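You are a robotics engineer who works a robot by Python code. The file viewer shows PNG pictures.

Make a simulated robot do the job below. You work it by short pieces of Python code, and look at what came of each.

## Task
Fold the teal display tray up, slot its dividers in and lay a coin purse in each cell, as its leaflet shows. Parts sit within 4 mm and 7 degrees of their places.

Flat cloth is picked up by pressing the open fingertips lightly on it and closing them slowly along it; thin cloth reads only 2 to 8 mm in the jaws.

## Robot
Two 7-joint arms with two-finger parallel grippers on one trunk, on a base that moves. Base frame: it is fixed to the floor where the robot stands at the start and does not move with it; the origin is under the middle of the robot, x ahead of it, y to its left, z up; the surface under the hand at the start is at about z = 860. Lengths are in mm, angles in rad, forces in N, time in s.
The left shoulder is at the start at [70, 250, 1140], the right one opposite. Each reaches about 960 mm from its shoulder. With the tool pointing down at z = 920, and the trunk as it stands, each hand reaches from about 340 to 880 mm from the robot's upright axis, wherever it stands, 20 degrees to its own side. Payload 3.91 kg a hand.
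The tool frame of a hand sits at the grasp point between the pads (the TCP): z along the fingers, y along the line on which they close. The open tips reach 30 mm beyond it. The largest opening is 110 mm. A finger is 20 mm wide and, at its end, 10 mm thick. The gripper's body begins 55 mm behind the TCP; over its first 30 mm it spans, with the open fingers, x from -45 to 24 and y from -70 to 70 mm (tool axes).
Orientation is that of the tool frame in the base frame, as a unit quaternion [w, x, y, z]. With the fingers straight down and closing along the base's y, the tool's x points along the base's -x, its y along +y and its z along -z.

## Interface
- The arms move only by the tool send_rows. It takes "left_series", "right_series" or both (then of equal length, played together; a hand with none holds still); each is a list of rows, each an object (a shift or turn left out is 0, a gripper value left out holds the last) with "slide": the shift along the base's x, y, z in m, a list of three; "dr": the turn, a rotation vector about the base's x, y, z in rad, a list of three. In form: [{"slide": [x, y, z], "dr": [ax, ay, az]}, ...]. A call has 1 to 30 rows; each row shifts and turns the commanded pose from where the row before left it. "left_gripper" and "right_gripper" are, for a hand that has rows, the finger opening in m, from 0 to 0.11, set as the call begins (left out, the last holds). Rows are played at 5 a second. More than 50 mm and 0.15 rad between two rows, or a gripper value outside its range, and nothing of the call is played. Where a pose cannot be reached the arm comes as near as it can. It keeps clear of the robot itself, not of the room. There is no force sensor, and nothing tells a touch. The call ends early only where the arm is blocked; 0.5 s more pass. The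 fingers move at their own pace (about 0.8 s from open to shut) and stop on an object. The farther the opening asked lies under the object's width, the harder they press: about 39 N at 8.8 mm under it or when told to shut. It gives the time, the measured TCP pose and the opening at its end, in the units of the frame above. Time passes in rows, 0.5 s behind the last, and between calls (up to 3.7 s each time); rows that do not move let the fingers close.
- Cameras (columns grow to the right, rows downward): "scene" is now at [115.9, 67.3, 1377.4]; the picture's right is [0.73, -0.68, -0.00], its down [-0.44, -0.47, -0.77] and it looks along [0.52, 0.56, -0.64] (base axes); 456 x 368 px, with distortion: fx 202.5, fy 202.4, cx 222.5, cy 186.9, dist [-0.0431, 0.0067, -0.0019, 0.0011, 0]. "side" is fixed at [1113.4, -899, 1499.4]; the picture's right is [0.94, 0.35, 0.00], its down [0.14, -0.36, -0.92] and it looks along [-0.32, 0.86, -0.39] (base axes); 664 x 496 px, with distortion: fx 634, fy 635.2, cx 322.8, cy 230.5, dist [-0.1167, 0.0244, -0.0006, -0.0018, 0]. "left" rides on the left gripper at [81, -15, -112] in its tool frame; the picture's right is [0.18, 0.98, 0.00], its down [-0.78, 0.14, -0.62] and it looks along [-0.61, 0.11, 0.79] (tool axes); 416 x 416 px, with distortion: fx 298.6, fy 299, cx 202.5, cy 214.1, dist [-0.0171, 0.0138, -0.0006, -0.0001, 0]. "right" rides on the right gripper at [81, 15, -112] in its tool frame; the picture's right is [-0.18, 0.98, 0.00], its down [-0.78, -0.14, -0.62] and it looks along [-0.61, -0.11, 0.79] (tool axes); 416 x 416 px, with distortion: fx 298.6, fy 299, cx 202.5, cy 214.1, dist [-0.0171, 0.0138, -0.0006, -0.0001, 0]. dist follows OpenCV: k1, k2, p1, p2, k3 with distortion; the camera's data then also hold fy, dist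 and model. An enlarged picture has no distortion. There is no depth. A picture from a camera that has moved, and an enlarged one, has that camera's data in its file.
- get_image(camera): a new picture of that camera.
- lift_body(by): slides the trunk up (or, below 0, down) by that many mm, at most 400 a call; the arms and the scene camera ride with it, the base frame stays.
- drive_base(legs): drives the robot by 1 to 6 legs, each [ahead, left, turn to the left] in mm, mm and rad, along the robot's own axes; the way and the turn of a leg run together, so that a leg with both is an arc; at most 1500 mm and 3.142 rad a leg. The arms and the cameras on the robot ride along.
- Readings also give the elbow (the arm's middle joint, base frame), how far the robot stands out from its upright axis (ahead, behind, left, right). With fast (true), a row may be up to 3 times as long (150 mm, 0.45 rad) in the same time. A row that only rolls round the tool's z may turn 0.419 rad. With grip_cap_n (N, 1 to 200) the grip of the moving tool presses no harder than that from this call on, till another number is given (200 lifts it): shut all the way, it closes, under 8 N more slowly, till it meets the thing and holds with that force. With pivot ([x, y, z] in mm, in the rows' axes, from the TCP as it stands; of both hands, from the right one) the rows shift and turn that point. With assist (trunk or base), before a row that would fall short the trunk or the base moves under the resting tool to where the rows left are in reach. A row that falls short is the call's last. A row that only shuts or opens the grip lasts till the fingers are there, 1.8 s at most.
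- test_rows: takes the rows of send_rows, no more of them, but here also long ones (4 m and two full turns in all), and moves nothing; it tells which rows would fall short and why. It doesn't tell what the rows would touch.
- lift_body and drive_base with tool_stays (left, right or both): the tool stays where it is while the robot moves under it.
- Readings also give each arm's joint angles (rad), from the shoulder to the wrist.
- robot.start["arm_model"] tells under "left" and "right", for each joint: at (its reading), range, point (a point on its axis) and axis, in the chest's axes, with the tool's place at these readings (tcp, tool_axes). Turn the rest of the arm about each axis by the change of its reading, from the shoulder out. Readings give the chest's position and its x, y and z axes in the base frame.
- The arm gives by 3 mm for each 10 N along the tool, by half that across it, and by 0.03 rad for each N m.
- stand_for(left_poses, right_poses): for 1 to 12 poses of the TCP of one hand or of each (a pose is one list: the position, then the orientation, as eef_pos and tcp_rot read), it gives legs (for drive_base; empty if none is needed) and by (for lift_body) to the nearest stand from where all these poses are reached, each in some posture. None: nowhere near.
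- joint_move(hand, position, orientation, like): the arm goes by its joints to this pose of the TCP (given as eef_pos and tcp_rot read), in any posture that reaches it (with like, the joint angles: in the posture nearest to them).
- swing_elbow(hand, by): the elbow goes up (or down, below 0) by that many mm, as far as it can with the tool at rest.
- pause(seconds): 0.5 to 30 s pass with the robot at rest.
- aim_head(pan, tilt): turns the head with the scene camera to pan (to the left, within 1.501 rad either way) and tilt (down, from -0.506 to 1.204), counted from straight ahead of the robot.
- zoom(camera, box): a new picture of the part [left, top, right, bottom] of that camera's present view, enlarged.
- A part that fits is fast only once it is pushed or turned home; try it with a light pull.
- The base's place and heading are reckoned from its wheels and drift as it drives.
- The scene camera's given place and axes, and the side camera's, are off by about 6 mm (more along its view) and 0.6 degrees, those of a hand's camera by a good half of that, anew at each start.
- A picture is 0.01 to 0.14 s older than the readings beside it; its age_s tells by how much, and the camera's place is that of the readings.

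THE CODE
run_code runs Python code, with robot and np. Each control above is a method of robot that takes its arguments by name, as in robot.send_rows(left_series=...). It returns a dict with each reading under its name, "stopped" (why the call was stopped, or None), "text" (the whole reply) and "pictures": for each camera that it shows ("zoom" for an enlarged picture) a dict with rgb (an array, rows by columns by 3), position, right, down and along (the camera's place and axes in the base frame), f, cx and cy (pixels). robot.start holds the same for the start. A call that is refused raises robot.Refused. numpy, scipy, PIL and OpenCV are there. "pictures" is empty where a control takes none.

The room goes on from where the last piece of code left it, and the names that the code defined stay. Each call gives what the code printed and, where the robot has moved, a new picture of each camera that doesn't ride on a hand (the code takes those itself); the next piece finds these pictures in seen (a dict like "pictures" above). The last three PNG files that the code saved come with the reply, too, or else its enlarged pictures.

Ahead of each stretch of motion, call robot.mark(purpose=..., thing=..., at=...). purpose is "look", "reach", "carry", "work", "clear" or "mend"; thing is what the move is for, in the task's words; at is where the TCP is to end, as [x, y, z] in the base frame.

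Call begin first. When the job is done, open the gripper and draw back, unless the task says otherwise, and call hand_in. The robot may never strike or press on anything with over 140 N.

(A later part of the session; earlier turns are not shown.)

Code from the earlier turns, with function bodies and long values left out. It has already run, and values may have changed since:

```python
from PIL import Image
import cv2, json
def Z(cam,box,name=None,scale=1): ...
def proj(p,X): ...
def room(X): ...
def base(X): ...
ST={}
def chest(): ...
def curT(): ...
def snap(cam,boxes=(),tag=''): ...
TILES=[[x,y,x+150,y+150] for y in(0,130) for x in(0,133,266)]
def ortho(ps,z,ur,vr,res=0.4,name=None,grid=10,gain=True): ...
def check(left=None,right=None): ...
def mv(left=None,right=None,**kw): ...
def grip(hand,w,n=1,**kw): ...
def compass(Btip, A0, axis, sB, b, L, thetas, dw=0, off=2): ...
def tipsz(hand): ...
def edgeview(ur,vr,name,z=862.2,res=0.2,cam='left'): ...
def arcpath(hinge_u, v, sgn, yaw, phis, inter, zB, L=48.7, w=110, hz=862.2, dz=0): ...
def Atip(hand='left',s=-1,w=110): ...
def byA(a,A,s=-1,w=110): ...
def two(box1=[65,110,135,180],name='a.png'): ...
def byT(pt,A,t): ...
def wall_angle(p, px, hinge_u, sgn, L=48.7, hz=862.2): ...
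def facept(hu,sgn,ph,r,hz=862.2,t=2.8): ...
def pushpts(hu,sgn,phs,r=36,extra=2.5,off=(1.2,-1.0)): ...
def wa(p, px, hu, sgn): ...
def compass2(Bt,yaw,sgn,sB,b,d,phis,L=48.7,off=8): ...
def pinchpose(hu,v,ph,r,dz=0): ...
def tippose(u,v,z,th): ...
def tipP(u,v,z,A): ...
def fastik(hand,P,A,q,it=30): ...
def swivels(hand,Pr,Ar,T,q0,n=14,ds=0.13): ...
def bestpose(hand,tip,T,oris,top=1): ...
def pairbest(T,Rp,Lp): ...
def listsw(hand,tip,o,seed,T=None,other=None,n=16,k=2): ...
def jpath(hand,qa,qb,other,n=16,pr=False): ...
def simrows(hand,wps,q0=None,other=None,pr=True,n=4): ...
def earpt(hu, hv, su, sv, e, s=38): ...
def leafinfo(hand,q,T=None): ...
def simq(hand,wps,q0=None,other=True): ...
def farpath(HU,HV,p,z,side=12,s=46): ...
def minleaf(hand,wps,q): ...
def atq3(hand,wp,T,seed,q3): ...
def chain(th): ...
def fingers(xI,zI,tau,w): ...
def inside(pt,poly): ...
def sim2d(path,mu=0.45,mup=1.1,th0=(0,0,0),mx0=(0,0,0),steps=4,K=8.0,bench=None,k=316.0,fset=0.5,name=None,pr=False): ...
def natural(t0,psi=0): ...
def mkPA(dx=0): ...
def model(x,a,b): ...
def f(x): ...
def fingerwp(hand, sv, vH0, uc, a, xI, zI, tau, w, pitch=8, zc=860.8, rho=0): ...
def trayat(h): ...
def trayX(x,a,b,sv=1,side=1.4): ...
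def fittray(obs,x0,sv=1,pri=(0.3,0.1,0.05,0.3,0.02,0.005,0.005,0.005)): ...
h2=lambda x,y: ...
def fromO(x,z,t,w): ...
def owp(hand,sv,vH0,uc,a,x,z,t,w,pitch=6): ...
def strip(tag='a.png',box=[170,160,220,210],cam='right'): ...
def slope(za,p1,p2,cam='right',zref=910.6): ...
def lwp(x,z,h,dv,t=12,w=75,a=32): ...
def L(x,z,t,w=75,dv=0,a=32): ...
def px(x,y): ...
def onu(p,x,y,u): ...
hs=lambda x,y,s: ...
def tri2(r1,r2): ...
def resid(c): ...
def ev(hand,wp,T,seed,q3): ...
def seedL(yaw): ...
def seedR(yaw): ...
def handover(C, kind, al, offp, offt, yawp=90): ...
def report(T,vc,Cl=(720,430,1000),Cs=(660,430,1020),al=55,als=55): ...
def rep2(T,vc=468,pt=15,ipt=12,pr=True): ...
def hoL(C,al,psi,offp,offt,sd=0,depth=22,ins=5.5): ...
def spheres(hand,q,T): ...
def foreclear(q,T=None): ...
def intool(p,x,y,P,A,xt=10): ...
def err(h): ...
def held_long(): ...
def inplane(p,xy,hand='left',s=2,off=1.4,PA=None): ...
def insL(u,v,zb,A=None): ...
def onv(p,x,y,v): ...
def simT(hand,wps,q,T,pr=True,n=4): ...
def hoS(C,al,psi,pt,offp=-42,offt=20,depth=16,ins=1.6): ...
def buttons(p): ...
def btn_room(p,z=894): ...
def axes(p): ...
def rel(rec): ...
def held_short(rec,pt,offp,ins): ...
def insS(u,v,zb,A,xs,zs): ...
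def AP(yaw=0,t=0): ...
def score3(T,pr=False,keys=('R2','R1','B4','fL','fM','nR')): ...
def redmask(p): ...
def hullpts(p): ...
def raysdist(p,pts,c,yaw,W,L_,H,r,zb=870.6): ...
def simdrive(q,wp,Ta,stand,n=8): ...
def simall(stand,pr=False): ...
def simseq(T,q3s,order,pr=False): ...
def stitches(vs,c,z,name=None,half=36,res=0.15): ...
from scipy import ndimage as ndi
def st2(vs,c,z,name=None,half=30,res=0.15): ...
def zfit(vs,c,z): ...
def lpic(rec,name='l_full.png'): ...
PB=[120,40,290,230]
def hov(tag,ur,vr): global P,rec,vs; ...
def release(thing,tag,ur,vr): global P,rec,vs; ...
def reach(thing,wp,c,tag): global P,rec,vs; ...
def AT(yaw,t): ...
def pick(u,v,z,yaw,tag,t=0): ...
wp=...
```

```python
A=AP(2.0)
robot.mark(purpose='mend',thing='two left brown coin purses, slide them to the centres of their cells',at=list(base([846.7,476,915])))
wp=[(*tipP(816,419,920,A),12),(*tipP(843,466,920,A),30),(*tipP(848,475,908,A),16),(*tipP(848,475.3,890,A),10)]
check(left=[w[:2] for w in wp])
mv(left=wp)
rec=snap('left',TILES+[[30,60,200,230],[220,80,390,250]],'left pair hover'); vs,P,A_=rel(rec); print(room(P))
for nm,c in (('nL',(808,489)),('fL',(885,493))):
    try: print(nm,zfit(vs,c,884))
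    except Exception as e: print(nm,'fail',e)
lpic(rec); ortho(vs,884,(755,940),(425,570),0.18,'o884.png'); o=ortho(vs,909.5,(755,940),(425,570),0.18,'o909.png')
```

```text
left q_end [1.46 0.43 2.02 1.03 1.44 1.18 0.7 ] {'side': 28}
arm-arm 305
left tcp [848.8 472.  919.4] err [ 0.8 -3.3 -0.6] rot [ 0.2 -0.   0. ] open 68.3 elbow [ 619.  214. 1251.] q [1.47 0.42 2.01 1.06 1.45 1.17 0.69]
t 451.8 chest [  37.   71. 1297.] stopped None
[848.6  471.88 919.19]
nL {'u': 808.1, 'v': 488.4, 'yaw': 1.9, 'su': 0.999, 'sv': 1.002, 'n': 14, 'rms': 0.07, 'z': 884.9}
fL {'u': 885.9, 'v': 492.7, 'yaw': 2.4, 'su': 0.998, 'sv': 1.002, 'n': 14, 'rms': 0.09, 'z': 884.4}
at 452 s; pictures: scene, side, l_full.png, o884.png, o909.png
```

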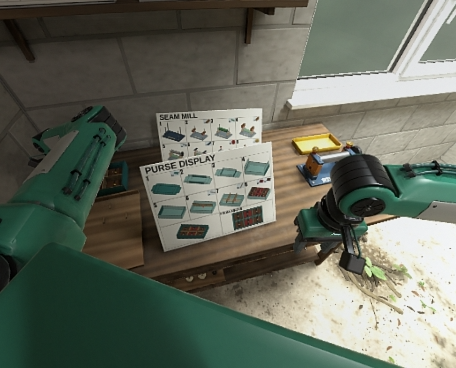

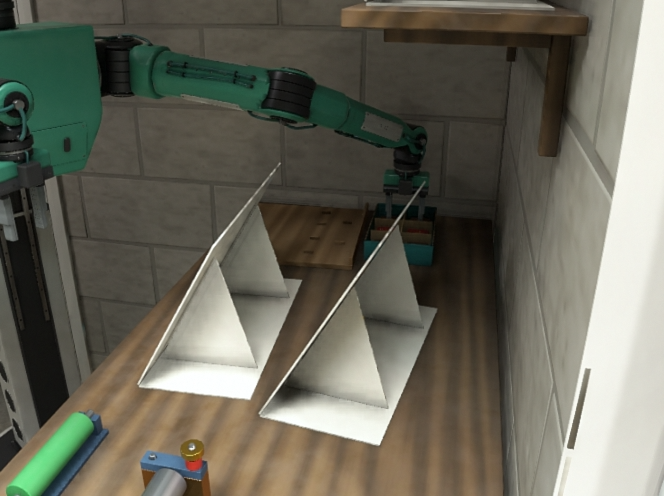

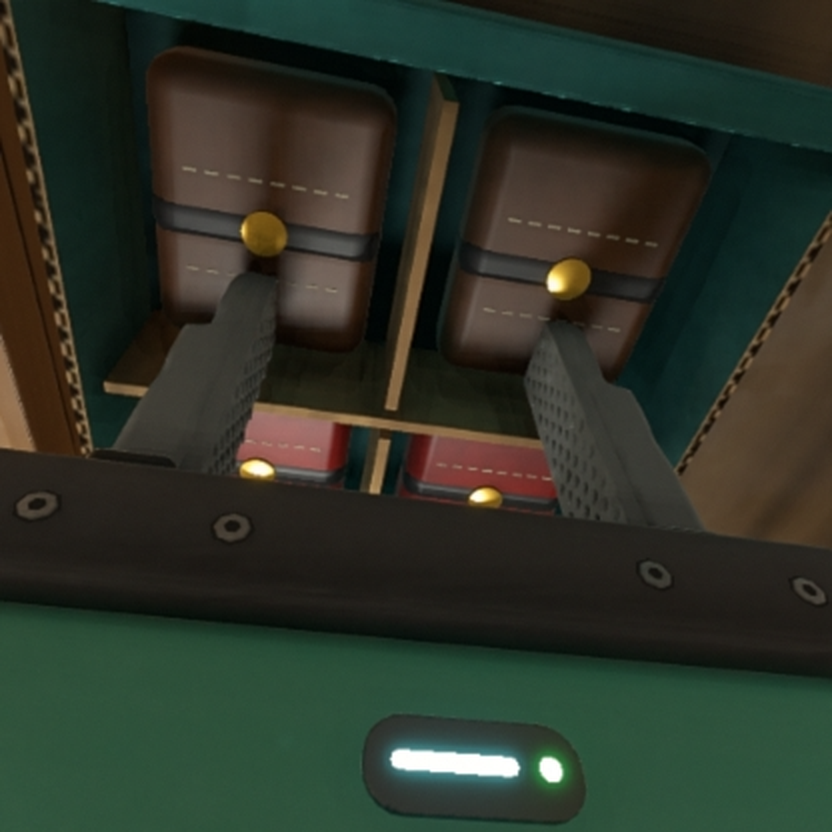

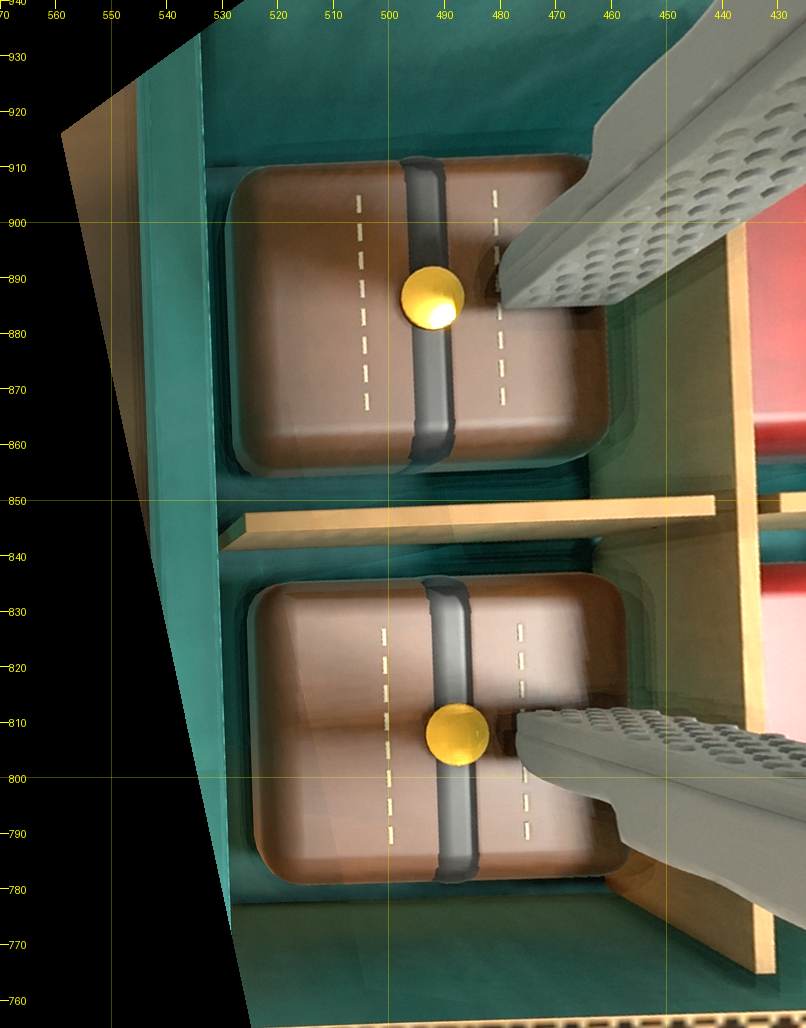

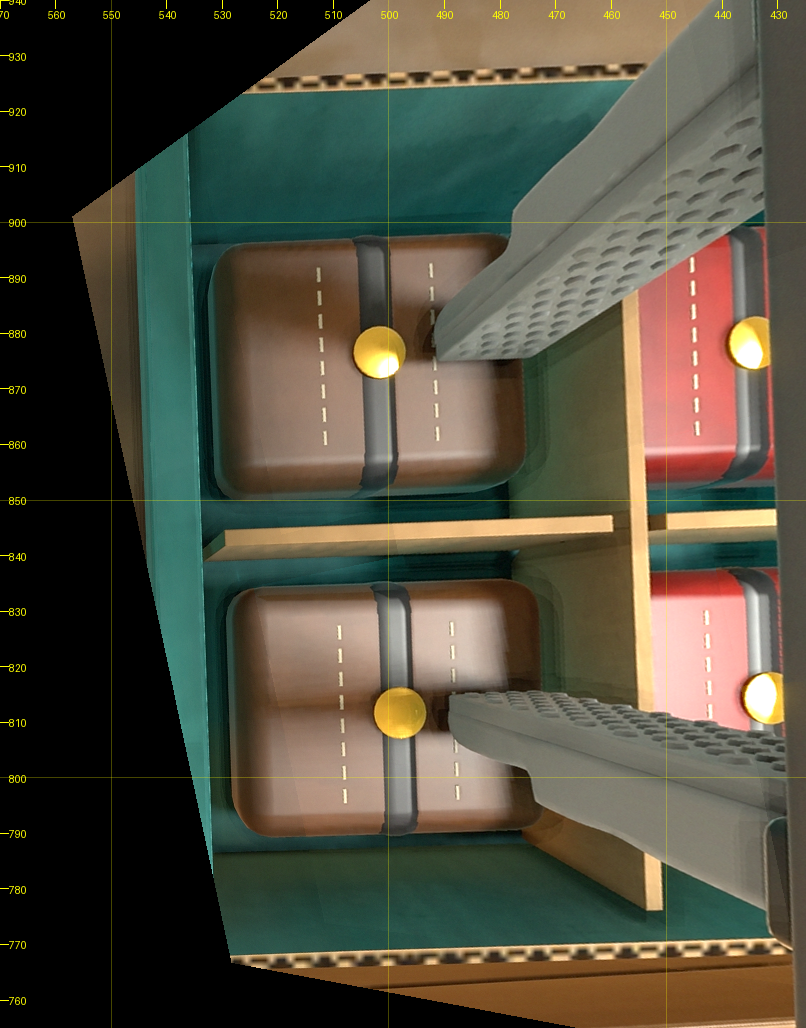

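```python
def edge_v(vs,z,u0,u1,v0,v1,res=0.1):
    o=ortho(vs,z,(u0,u1),(v0,v1),res,None,grid=0,gain=False).astype(float).sum(2).mean(0)
    g=np.abs(np.gradient(ndi.gaussian_filter1d(o,2))); i=g[3:-3].argmax()+3
    return round(v1-i*res,2)
def leftpair(tag):
    global rec,vs,P
    rec=snap('left',TILES+[[30,60,200,230],[220,80,390,250]],tag); vs,P,A_=rel(rec); print(room(P))
    for nm,c in (('nL',(808,490)),('fL',(885,494))):
        try:
            s=zfit(vs,c,884); w=edge_v(vs,909.5,s['u']-4,s['u']+4,s['v']+37.5,s['v']+47); print(nm,s,'wall',w,'dist',round(w-s['v'],1))
        except Exception as e: print(nm,'fail',e)
leftpair('before')
A=AP(2.0)
mv(left=[tipP(848,475.3,884.2,A)],step=3)
leftpair('pressed')
mv(left=[tipP(847.9,477.9,884.2,A)],step=1.4)
leftpair('slid'); lpic(rec); o=ortho(vs,909.5,(755,940),(425,570),0.18,'o909.png')
```

```text
[848.6  471.88 919.19]
nL {'u': 808.1, 'v': 488.4, 'yaw': 1.9, 'su': 0.998, 'sv': 1.002, 'n': 14, 'rms': 0.07, 'z': 884.9} wall 532.6 dist 44.2
fL {'u': 885.9, 'v': 492.7, 'yaw': 2.3, 'su': 0.998, 'sv': 1.001, 'n': 14, 'rms': 0.1, 'z': 884.5} wall 535.2 dist 42.5
left tcp [847.9 472.1 914.9] err [-0.1 -3.2  0.7] rot [ 0.2 -0.1  0. ] open 68.3 elbow [ 619.  214. 1248.] q [1.46 0.42 2.02 1.05 1.46 1.17 0.69]
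t 452.4 chest [  37.   71. 1297.] stopped None
[848.15 471.48 915.33]
nL {'u': 808.3, 'v': 488.5, 'yaw': 1.9, 'su': 0.998, 'sv': 1.002, 'n': 13, 'rms': 0.05, 'z': 884.0} wall 532.8 dist 44.3
fL {'u': 886.1, 'v': 492.9, 'yaw': 2.3, 'su': 0.996, 'sv': 1.001, 'n': 14, 'rms': 0.06, 'z': 883.7} wall 535.5 dist 42.6
left tcp [848.  474.7 914.5] err [ 0.1 -3.2  0.3] rot [ 0.2 -0.   0. ] open 68.3 elbow [ 620.  218. 1250.] q [1.46 0.43 2.02 1.04 1.45 1.17 0.69]
t 453.1 chest [  37.   70. 1297.] stopped None
[848.59 473.78 914.74]
nL {'u': 808.5, 'v': 490.9, 'yaw': 1.9, 'su': 0.999, 'sv': 1.003, 'n': 14, 'rms': 0.16, 'z': 884.2} wall 534.1 dist 43.2
fL {'u': 886.3, 'v': 495.2, 'yaw': 2.5, 'su': 0.999, 'sv': 1.001, 'n': 14, 'rms': 0.12, 'z': 883.6} wall 536.7 dist 41.5
at 453 s; pictures: scene, side, l_full.png, o909.png
```

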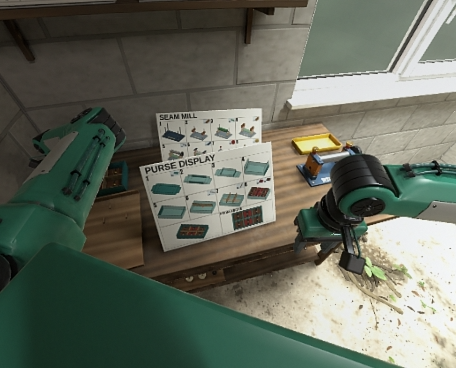

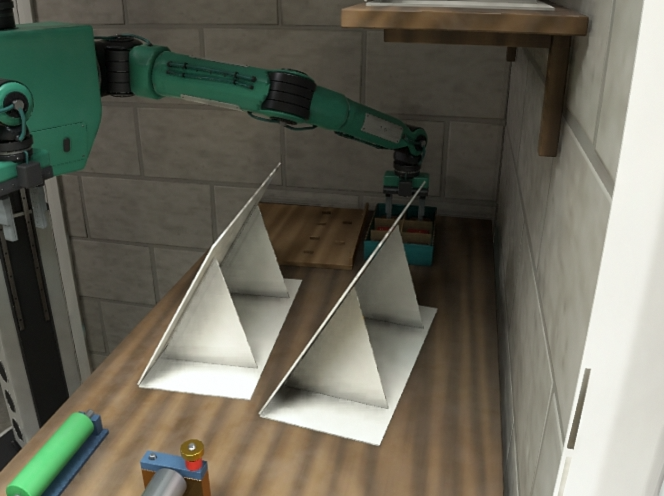

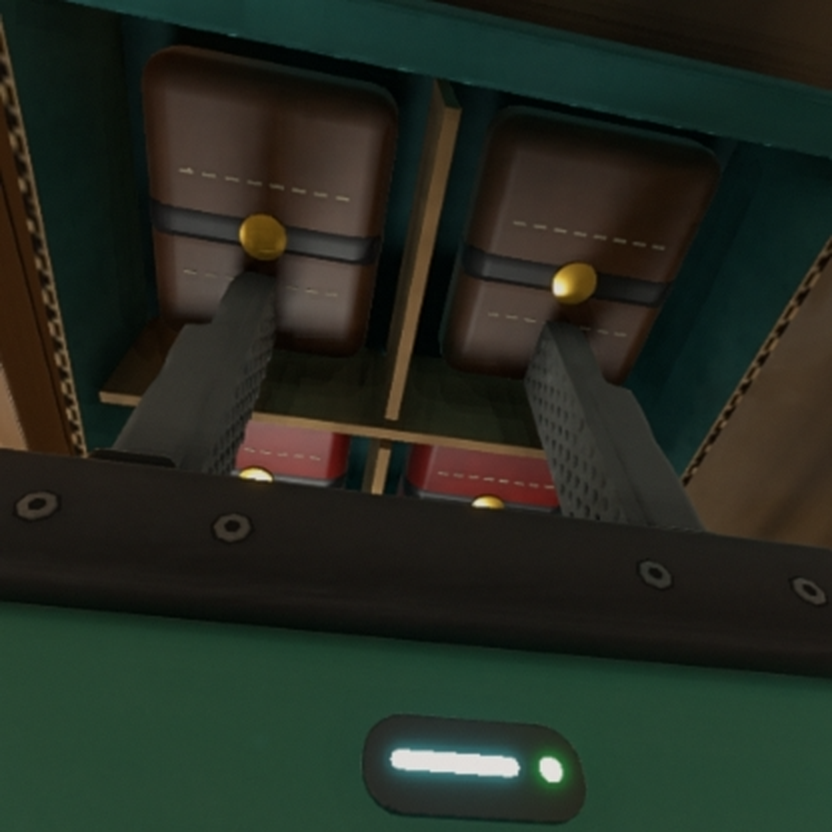

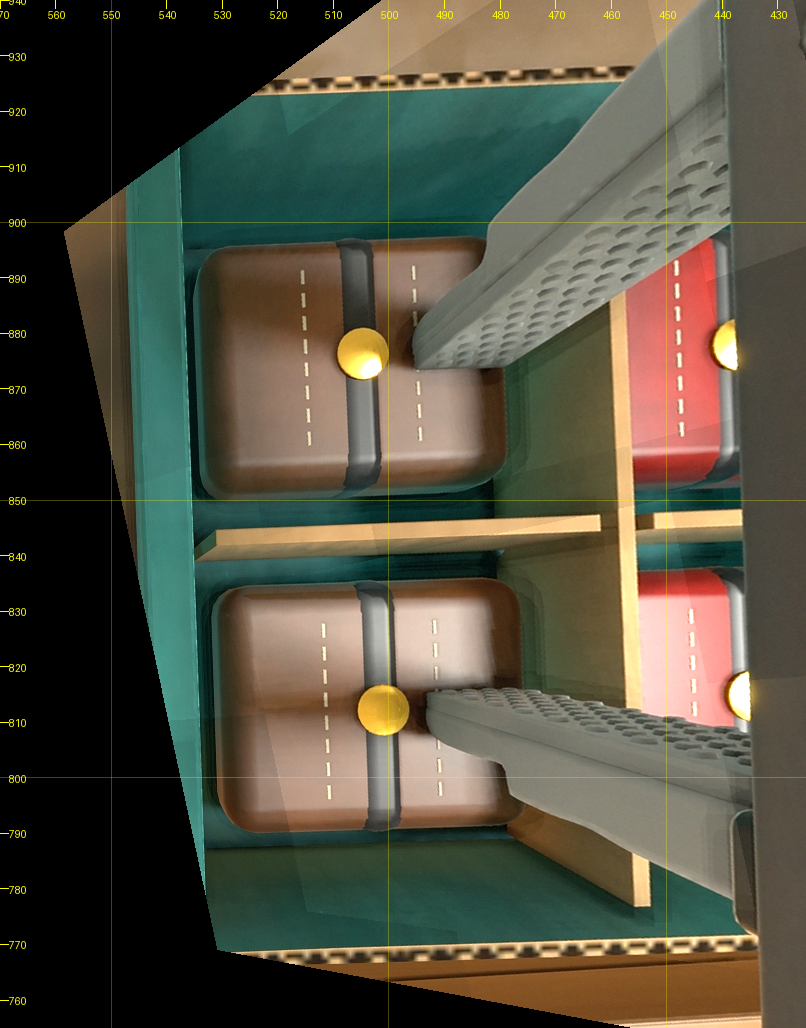

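```python
z0=Z('side',[358,185,443,270])
mv(left=[tipP(847.8,479.9,884.3,A)],step=1.1)
leftpair('slid2'); lpic(rec); o=ortho(vs,902.8,(755,940),(425,570),0.18,'o902.png')
z1=Z('side',[358,185,443,270])
for nm,(x0,y0,x1,y1) in (('tray near corner',(110,380,220,470)),('tray far corner',(440,400,560,490)),('board',(0,400,70,495))):
    a=cv2.cvtColor(z0['rgb'][y0:y1,x0:x1],cv2.COLOR_RGB2GRAY).astype(np.float32); b=cv2.cvtColor(z1['rgb'][y0:y1,x0:x1],cv2.COLOR_RGB2GRAY).astype(np.float32)
    print(nm,cv2.phaseCorrelate(a,b,cv2.createHanningWindow(a.shape[::-1],cv2.CV_32F)))
```

```text
left tcp [847.2 476.2 915.8] err [-0.6 -3.7  1.5] rot [ 0.2 -0.   0. ] open 68.3 elbow [ 619.  219. 1248.] q [1.46 0.43 2.02 1.04 1.45 1.17 0.69]
t 453.7 chest [  37.   70. 1297.] stopped None
[848.4  475.89 915.36]
nL {'u': 808.3, 'v': 493.1, 'yaw': 2.0, 'su': 0.997, 'sv': 0.999, 'n': 13, 'rms': 0.06, 'z': 884.9} wall 534.3 dist 41.2
fL {'u': 886.2, 'v': 497.3, 'yaw': 2.5, 'su': 1.001, 'sv': 1.002, 'n': 14, 'rms': 0.08, 'z': 884.1} wall 537.1 dist 39.8
tray near corner ((-0.02683868693214464, -0.016735759553768048), 0.9388627378145854)
tray far corner ((-0.11474184348293193, 0.10337441241439649), 0.8330475097232395)
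board ((-0.008309484645920406, 0.011585352051874054), 0.9264597313271629)
at 454 s; pictures: scene, side, l_full.png, o902.png
```

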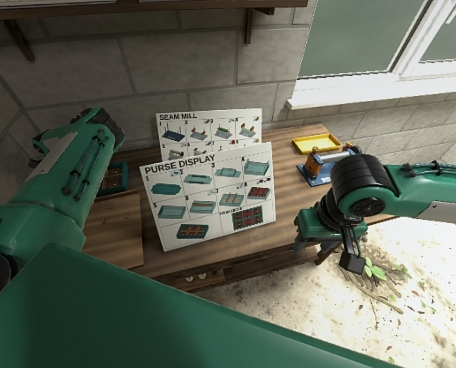

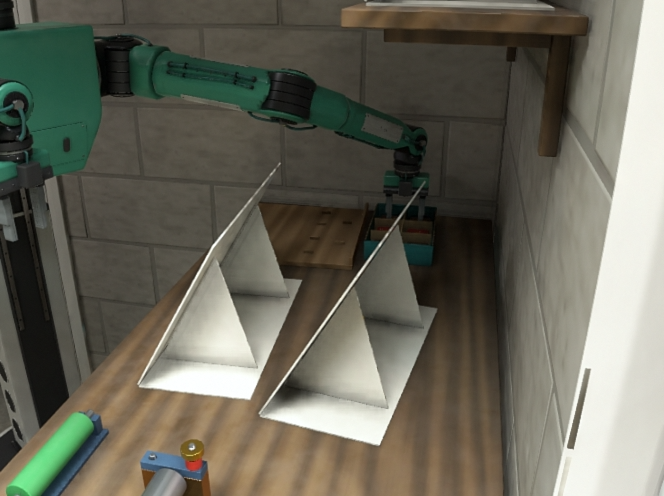

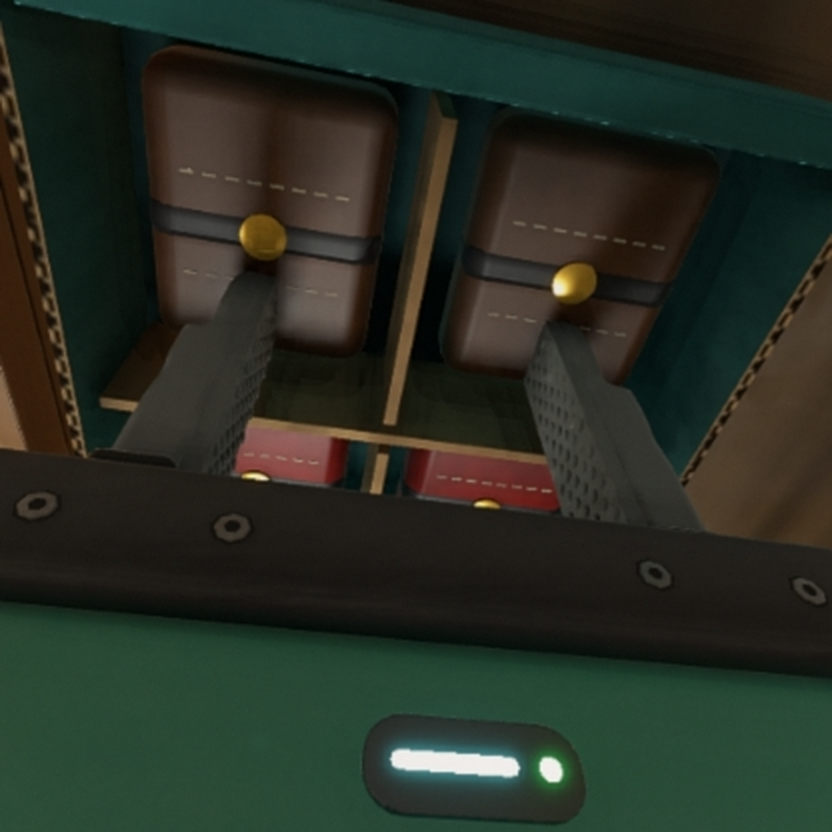

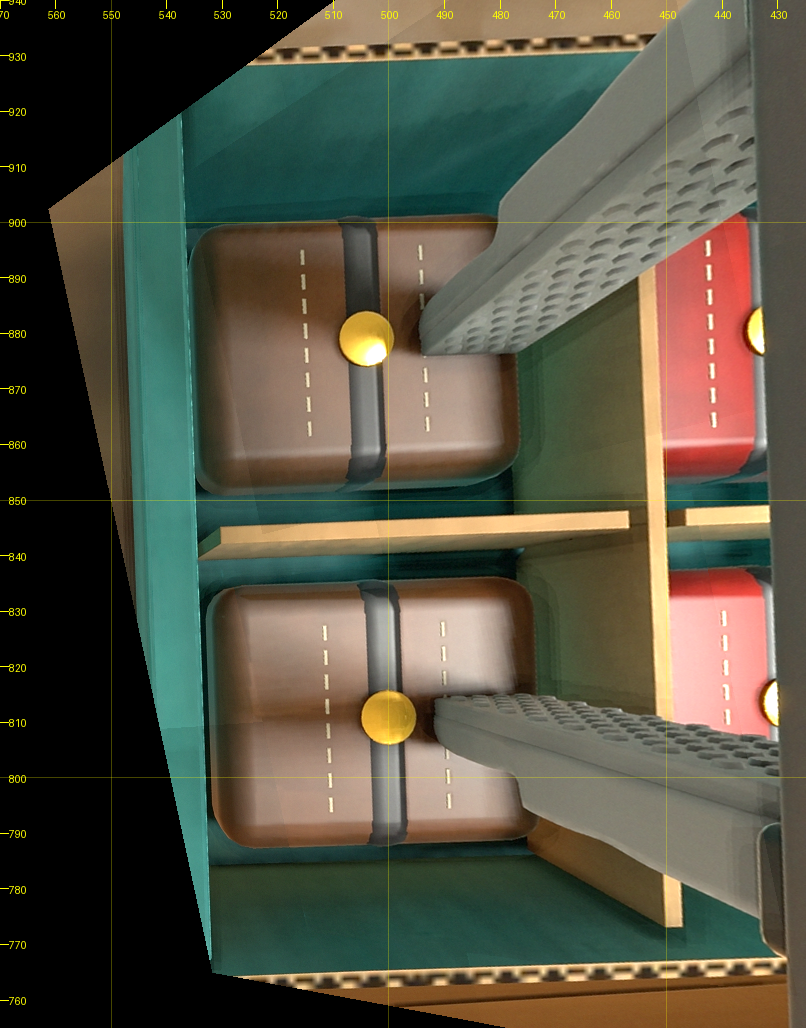

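```python
A=AP(2.0)
wp=[(*tipP(847.8,479.9,893,A),9),(*tipP(847.8,479,925,A),32),(*tipP(835,476,975,A),45),(*tipP(800,472,1020,A),40)]
check(left=[w[:2] for w in wp])
robot.mark(purpose='clear',thing='filled display tray',at=list(base([800,472,1050])))
mv(left=wp)
rec=snap('left',[[90,60,230,200],[200,60,340,200],[90,150,230,290],[200,150,340,290],[280,60,416,200],[280,150,416,290]],'final'); vs,P,A_=rel(rec); recF=rec
lpic(rec); o=ortho(vs,884,(750,950),(260,570),0.25,'o884.png')
z=Z('side',[358,185,443,270]); Image.fromarray(z['rgb']).save('s_z.png')
```

```text
left q_end [1.71 0.31 1.86 1.37 1.37 1.28 0.53] {'side': 24}
arm-arm 322
left tcp [ 799.8  469.5 1048.3] err [-0.2 -2.5 -1.7] rot [ 0.2 -0.   0. ] open 68.3 elbow [ 612.  165. 1350.] q [1.71 0.3  1.87 1.4  1.37 1.26 0.52]
t 456.2 chest [  37.   71. 1302.] stopped None
at 456 s; pictures: scene, side, l_full.png, o884.png, s_z.png
```

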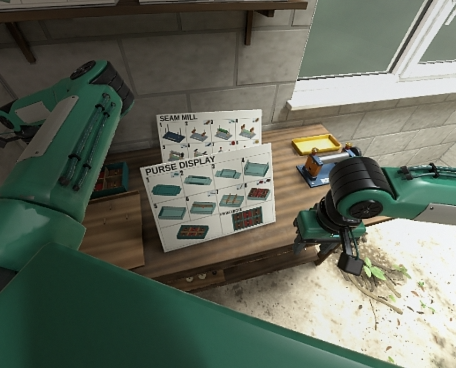

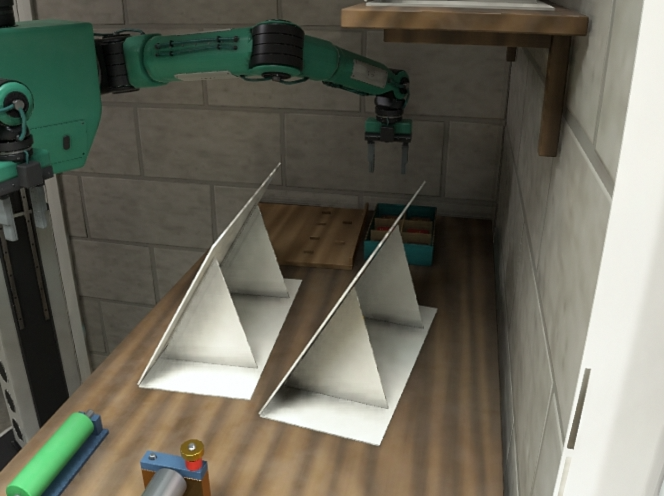

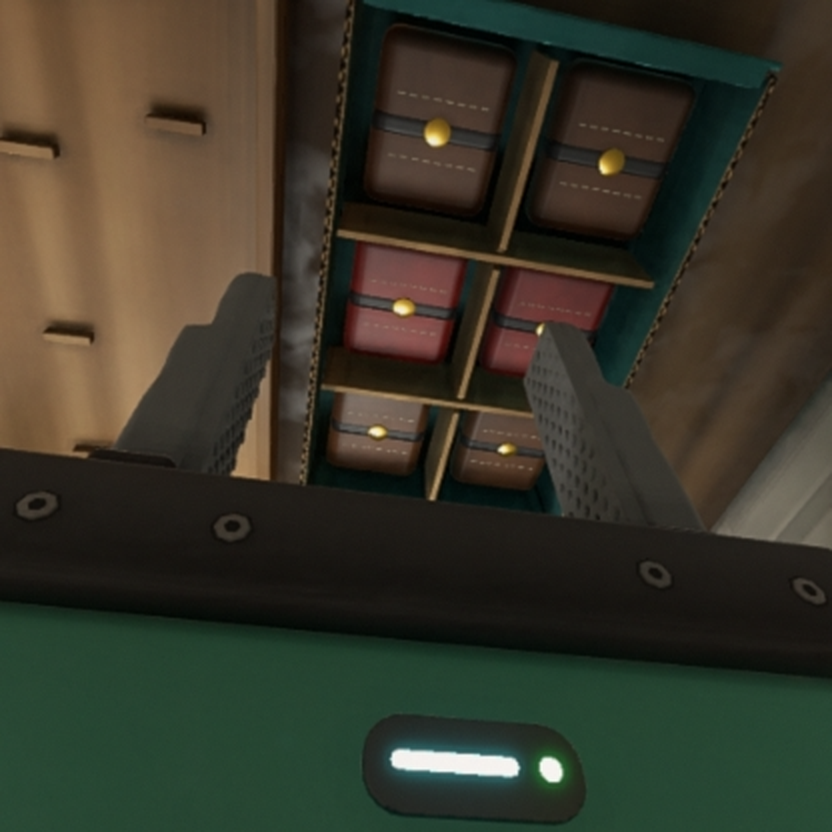

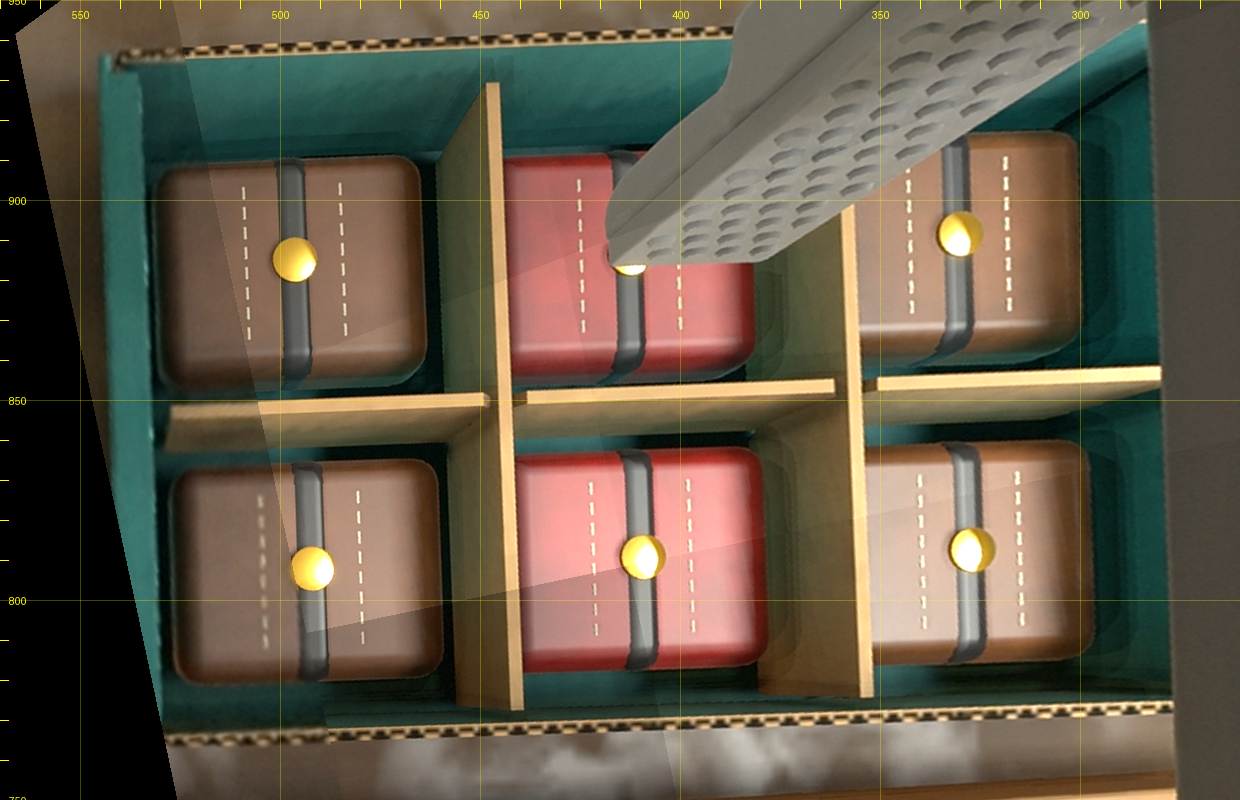

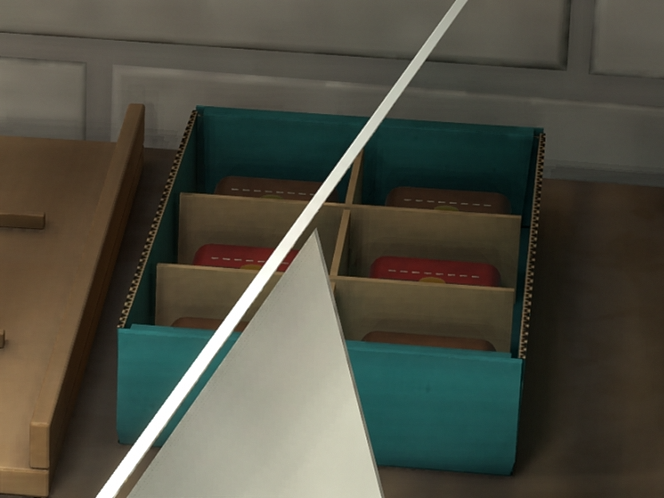

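```python
z=Z('scene',[165,180,280,250]); Image.fromarray(z['rgb']).resize((1140,int(1140*z['rgb'].shape[0]/z['rgb'].shape[1])),Image.LANCZOS).save('leaf.png')
z=Z('scene',[222,198,272,238]); Image.fromarray(z['rgb']).resize((1000,800),Image.LANCZOS).save('leaf2.png')
C0={'nL':(808,492),'fL':(885,496),'nM':(811,410),'fM':(888,413),'nR':(813,327),'fR':(892,331)}
res={}
for k,c in C0.items():
    pc=proj(vs[0],base(np.array([[c[0],c[1],884.]])))[0]; b=[int(max(0,pc[0]-36)),int(max(0,pc[1]-36))]; b+=[b[0]+72,b[1]+72]
    r2=dict(recF); r2['zooms']=[Z('left',b)]; v2,_,_=rel(r2)
    s=st2(v2,c,883.8); res[k]=s; print(k,s)
X=np.array([[s['u'],s['v']] for s in res.values()]); th=np.radians(2.05); Rm=np.array([[np.cos(th),-np.sin(th)],[np.sin(th),np.cos(th)]])
print(((X-X.mean(0))@Rm).round(1))
o=ortho(vs,902.8,(750,950),(260,570),0.25,'o902.png')
```

```text
nL {'u': 808.0, 'v': 492.0, 'yaw': 1.9, 'su': 0.986, 'sv': 0.992, 'n': 16, 'rms': 0.05}
fL {'u': 885.0, 'v': 496.4, 'yaw': 2.3, 'su': 0.987, 'sv': 0.99, 'n': 16, 'rms': 0.03}
nM {'u': 811.0, 'v': 409.4, 'yaw': 2.1, 'su': 0.989, 'sv': 0.997, 'n': 16, 'rms': 0.06}
fM {'u': 886.7, 'v': 412.5, 'yaw': 1.8, 'su': 0.99, 'sv': 0.995, 'n': 11, 'rms': 0.01}
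nR {'u': 812.8, 'v': 327.1, 'yaw': 1.8, 'su': 0.995, 'sv': 1.002, 'n': 16, 'rms': 0.05}
fR {'u': 891.5, 'v': 330.2, 'yaw': 1.6, 'su': 0.991, 'sv': 0.999, 'n': 15, 'rms': 0.04}
[[-38.3  82.2]
 [ 38.9  83.8]
 [-38.2  -0.5]
 [ 37.6  -0.1]
 [-39.4 -82.8]
 [ 39.4 -82.5]]
at 456 s; pictures: leaf.png, leaf2.png, o902.png
```

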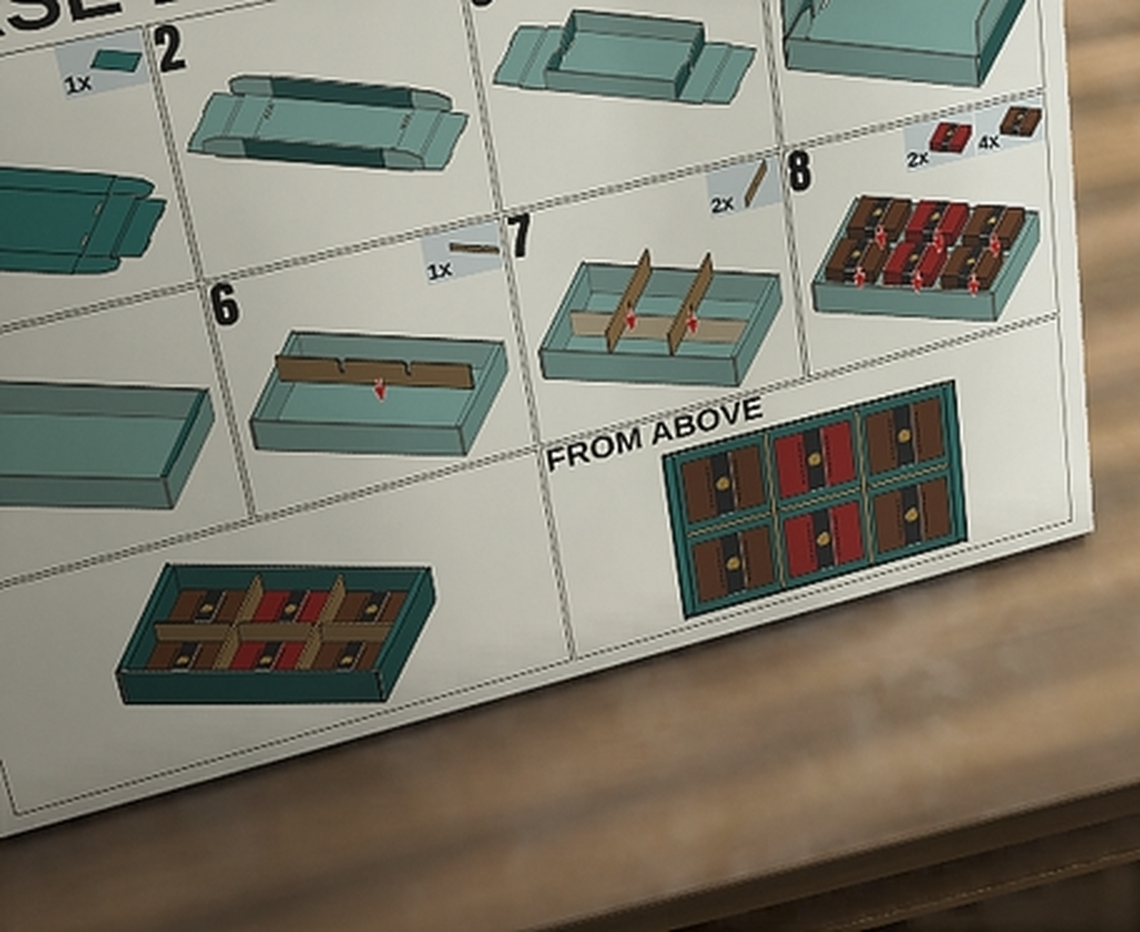

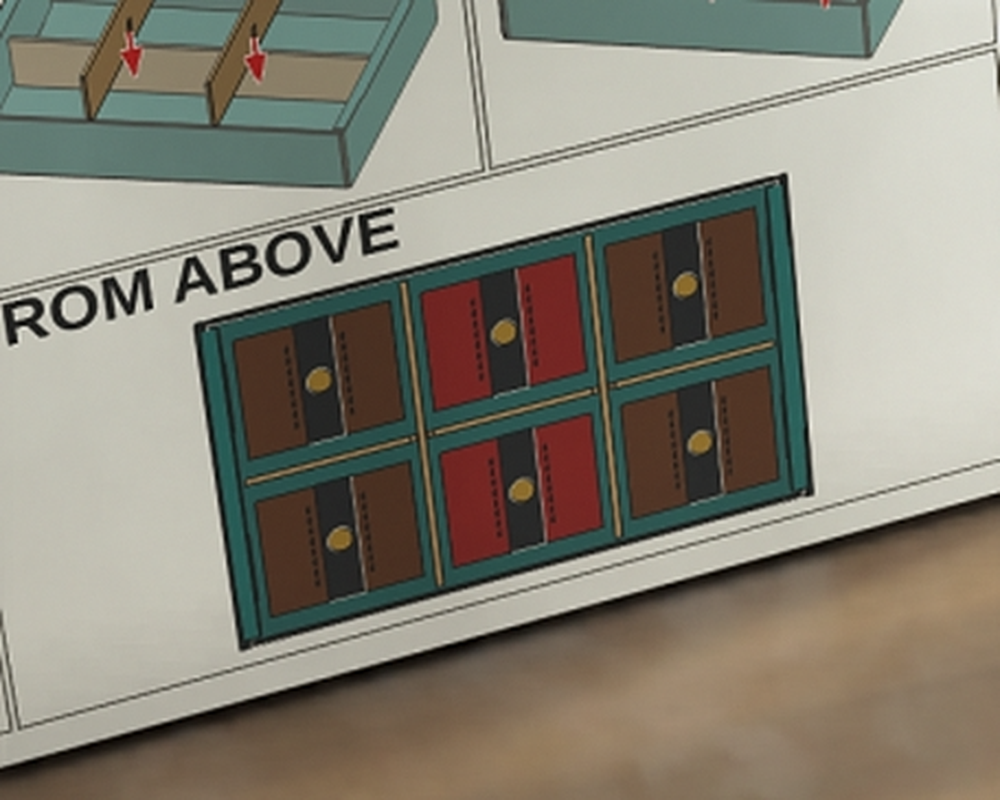

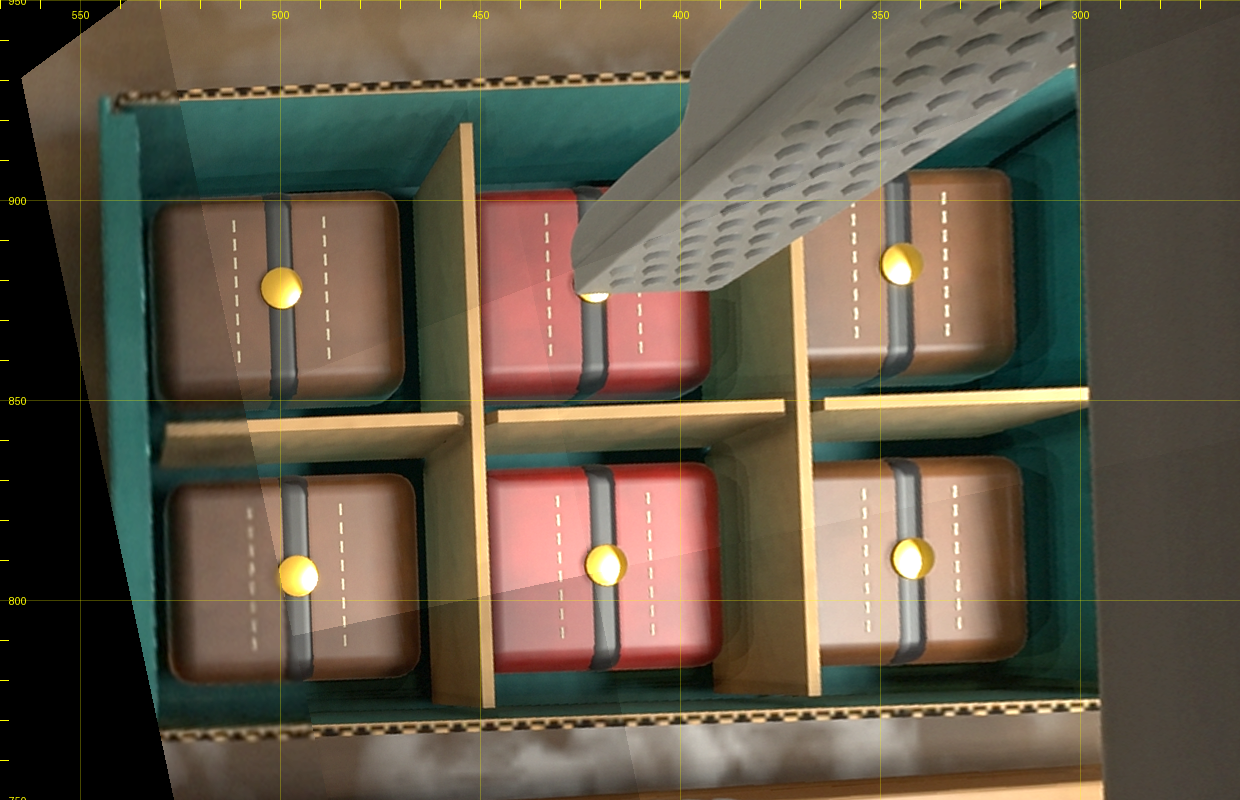

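Request:
hand_in()

```text
Handed in.
```

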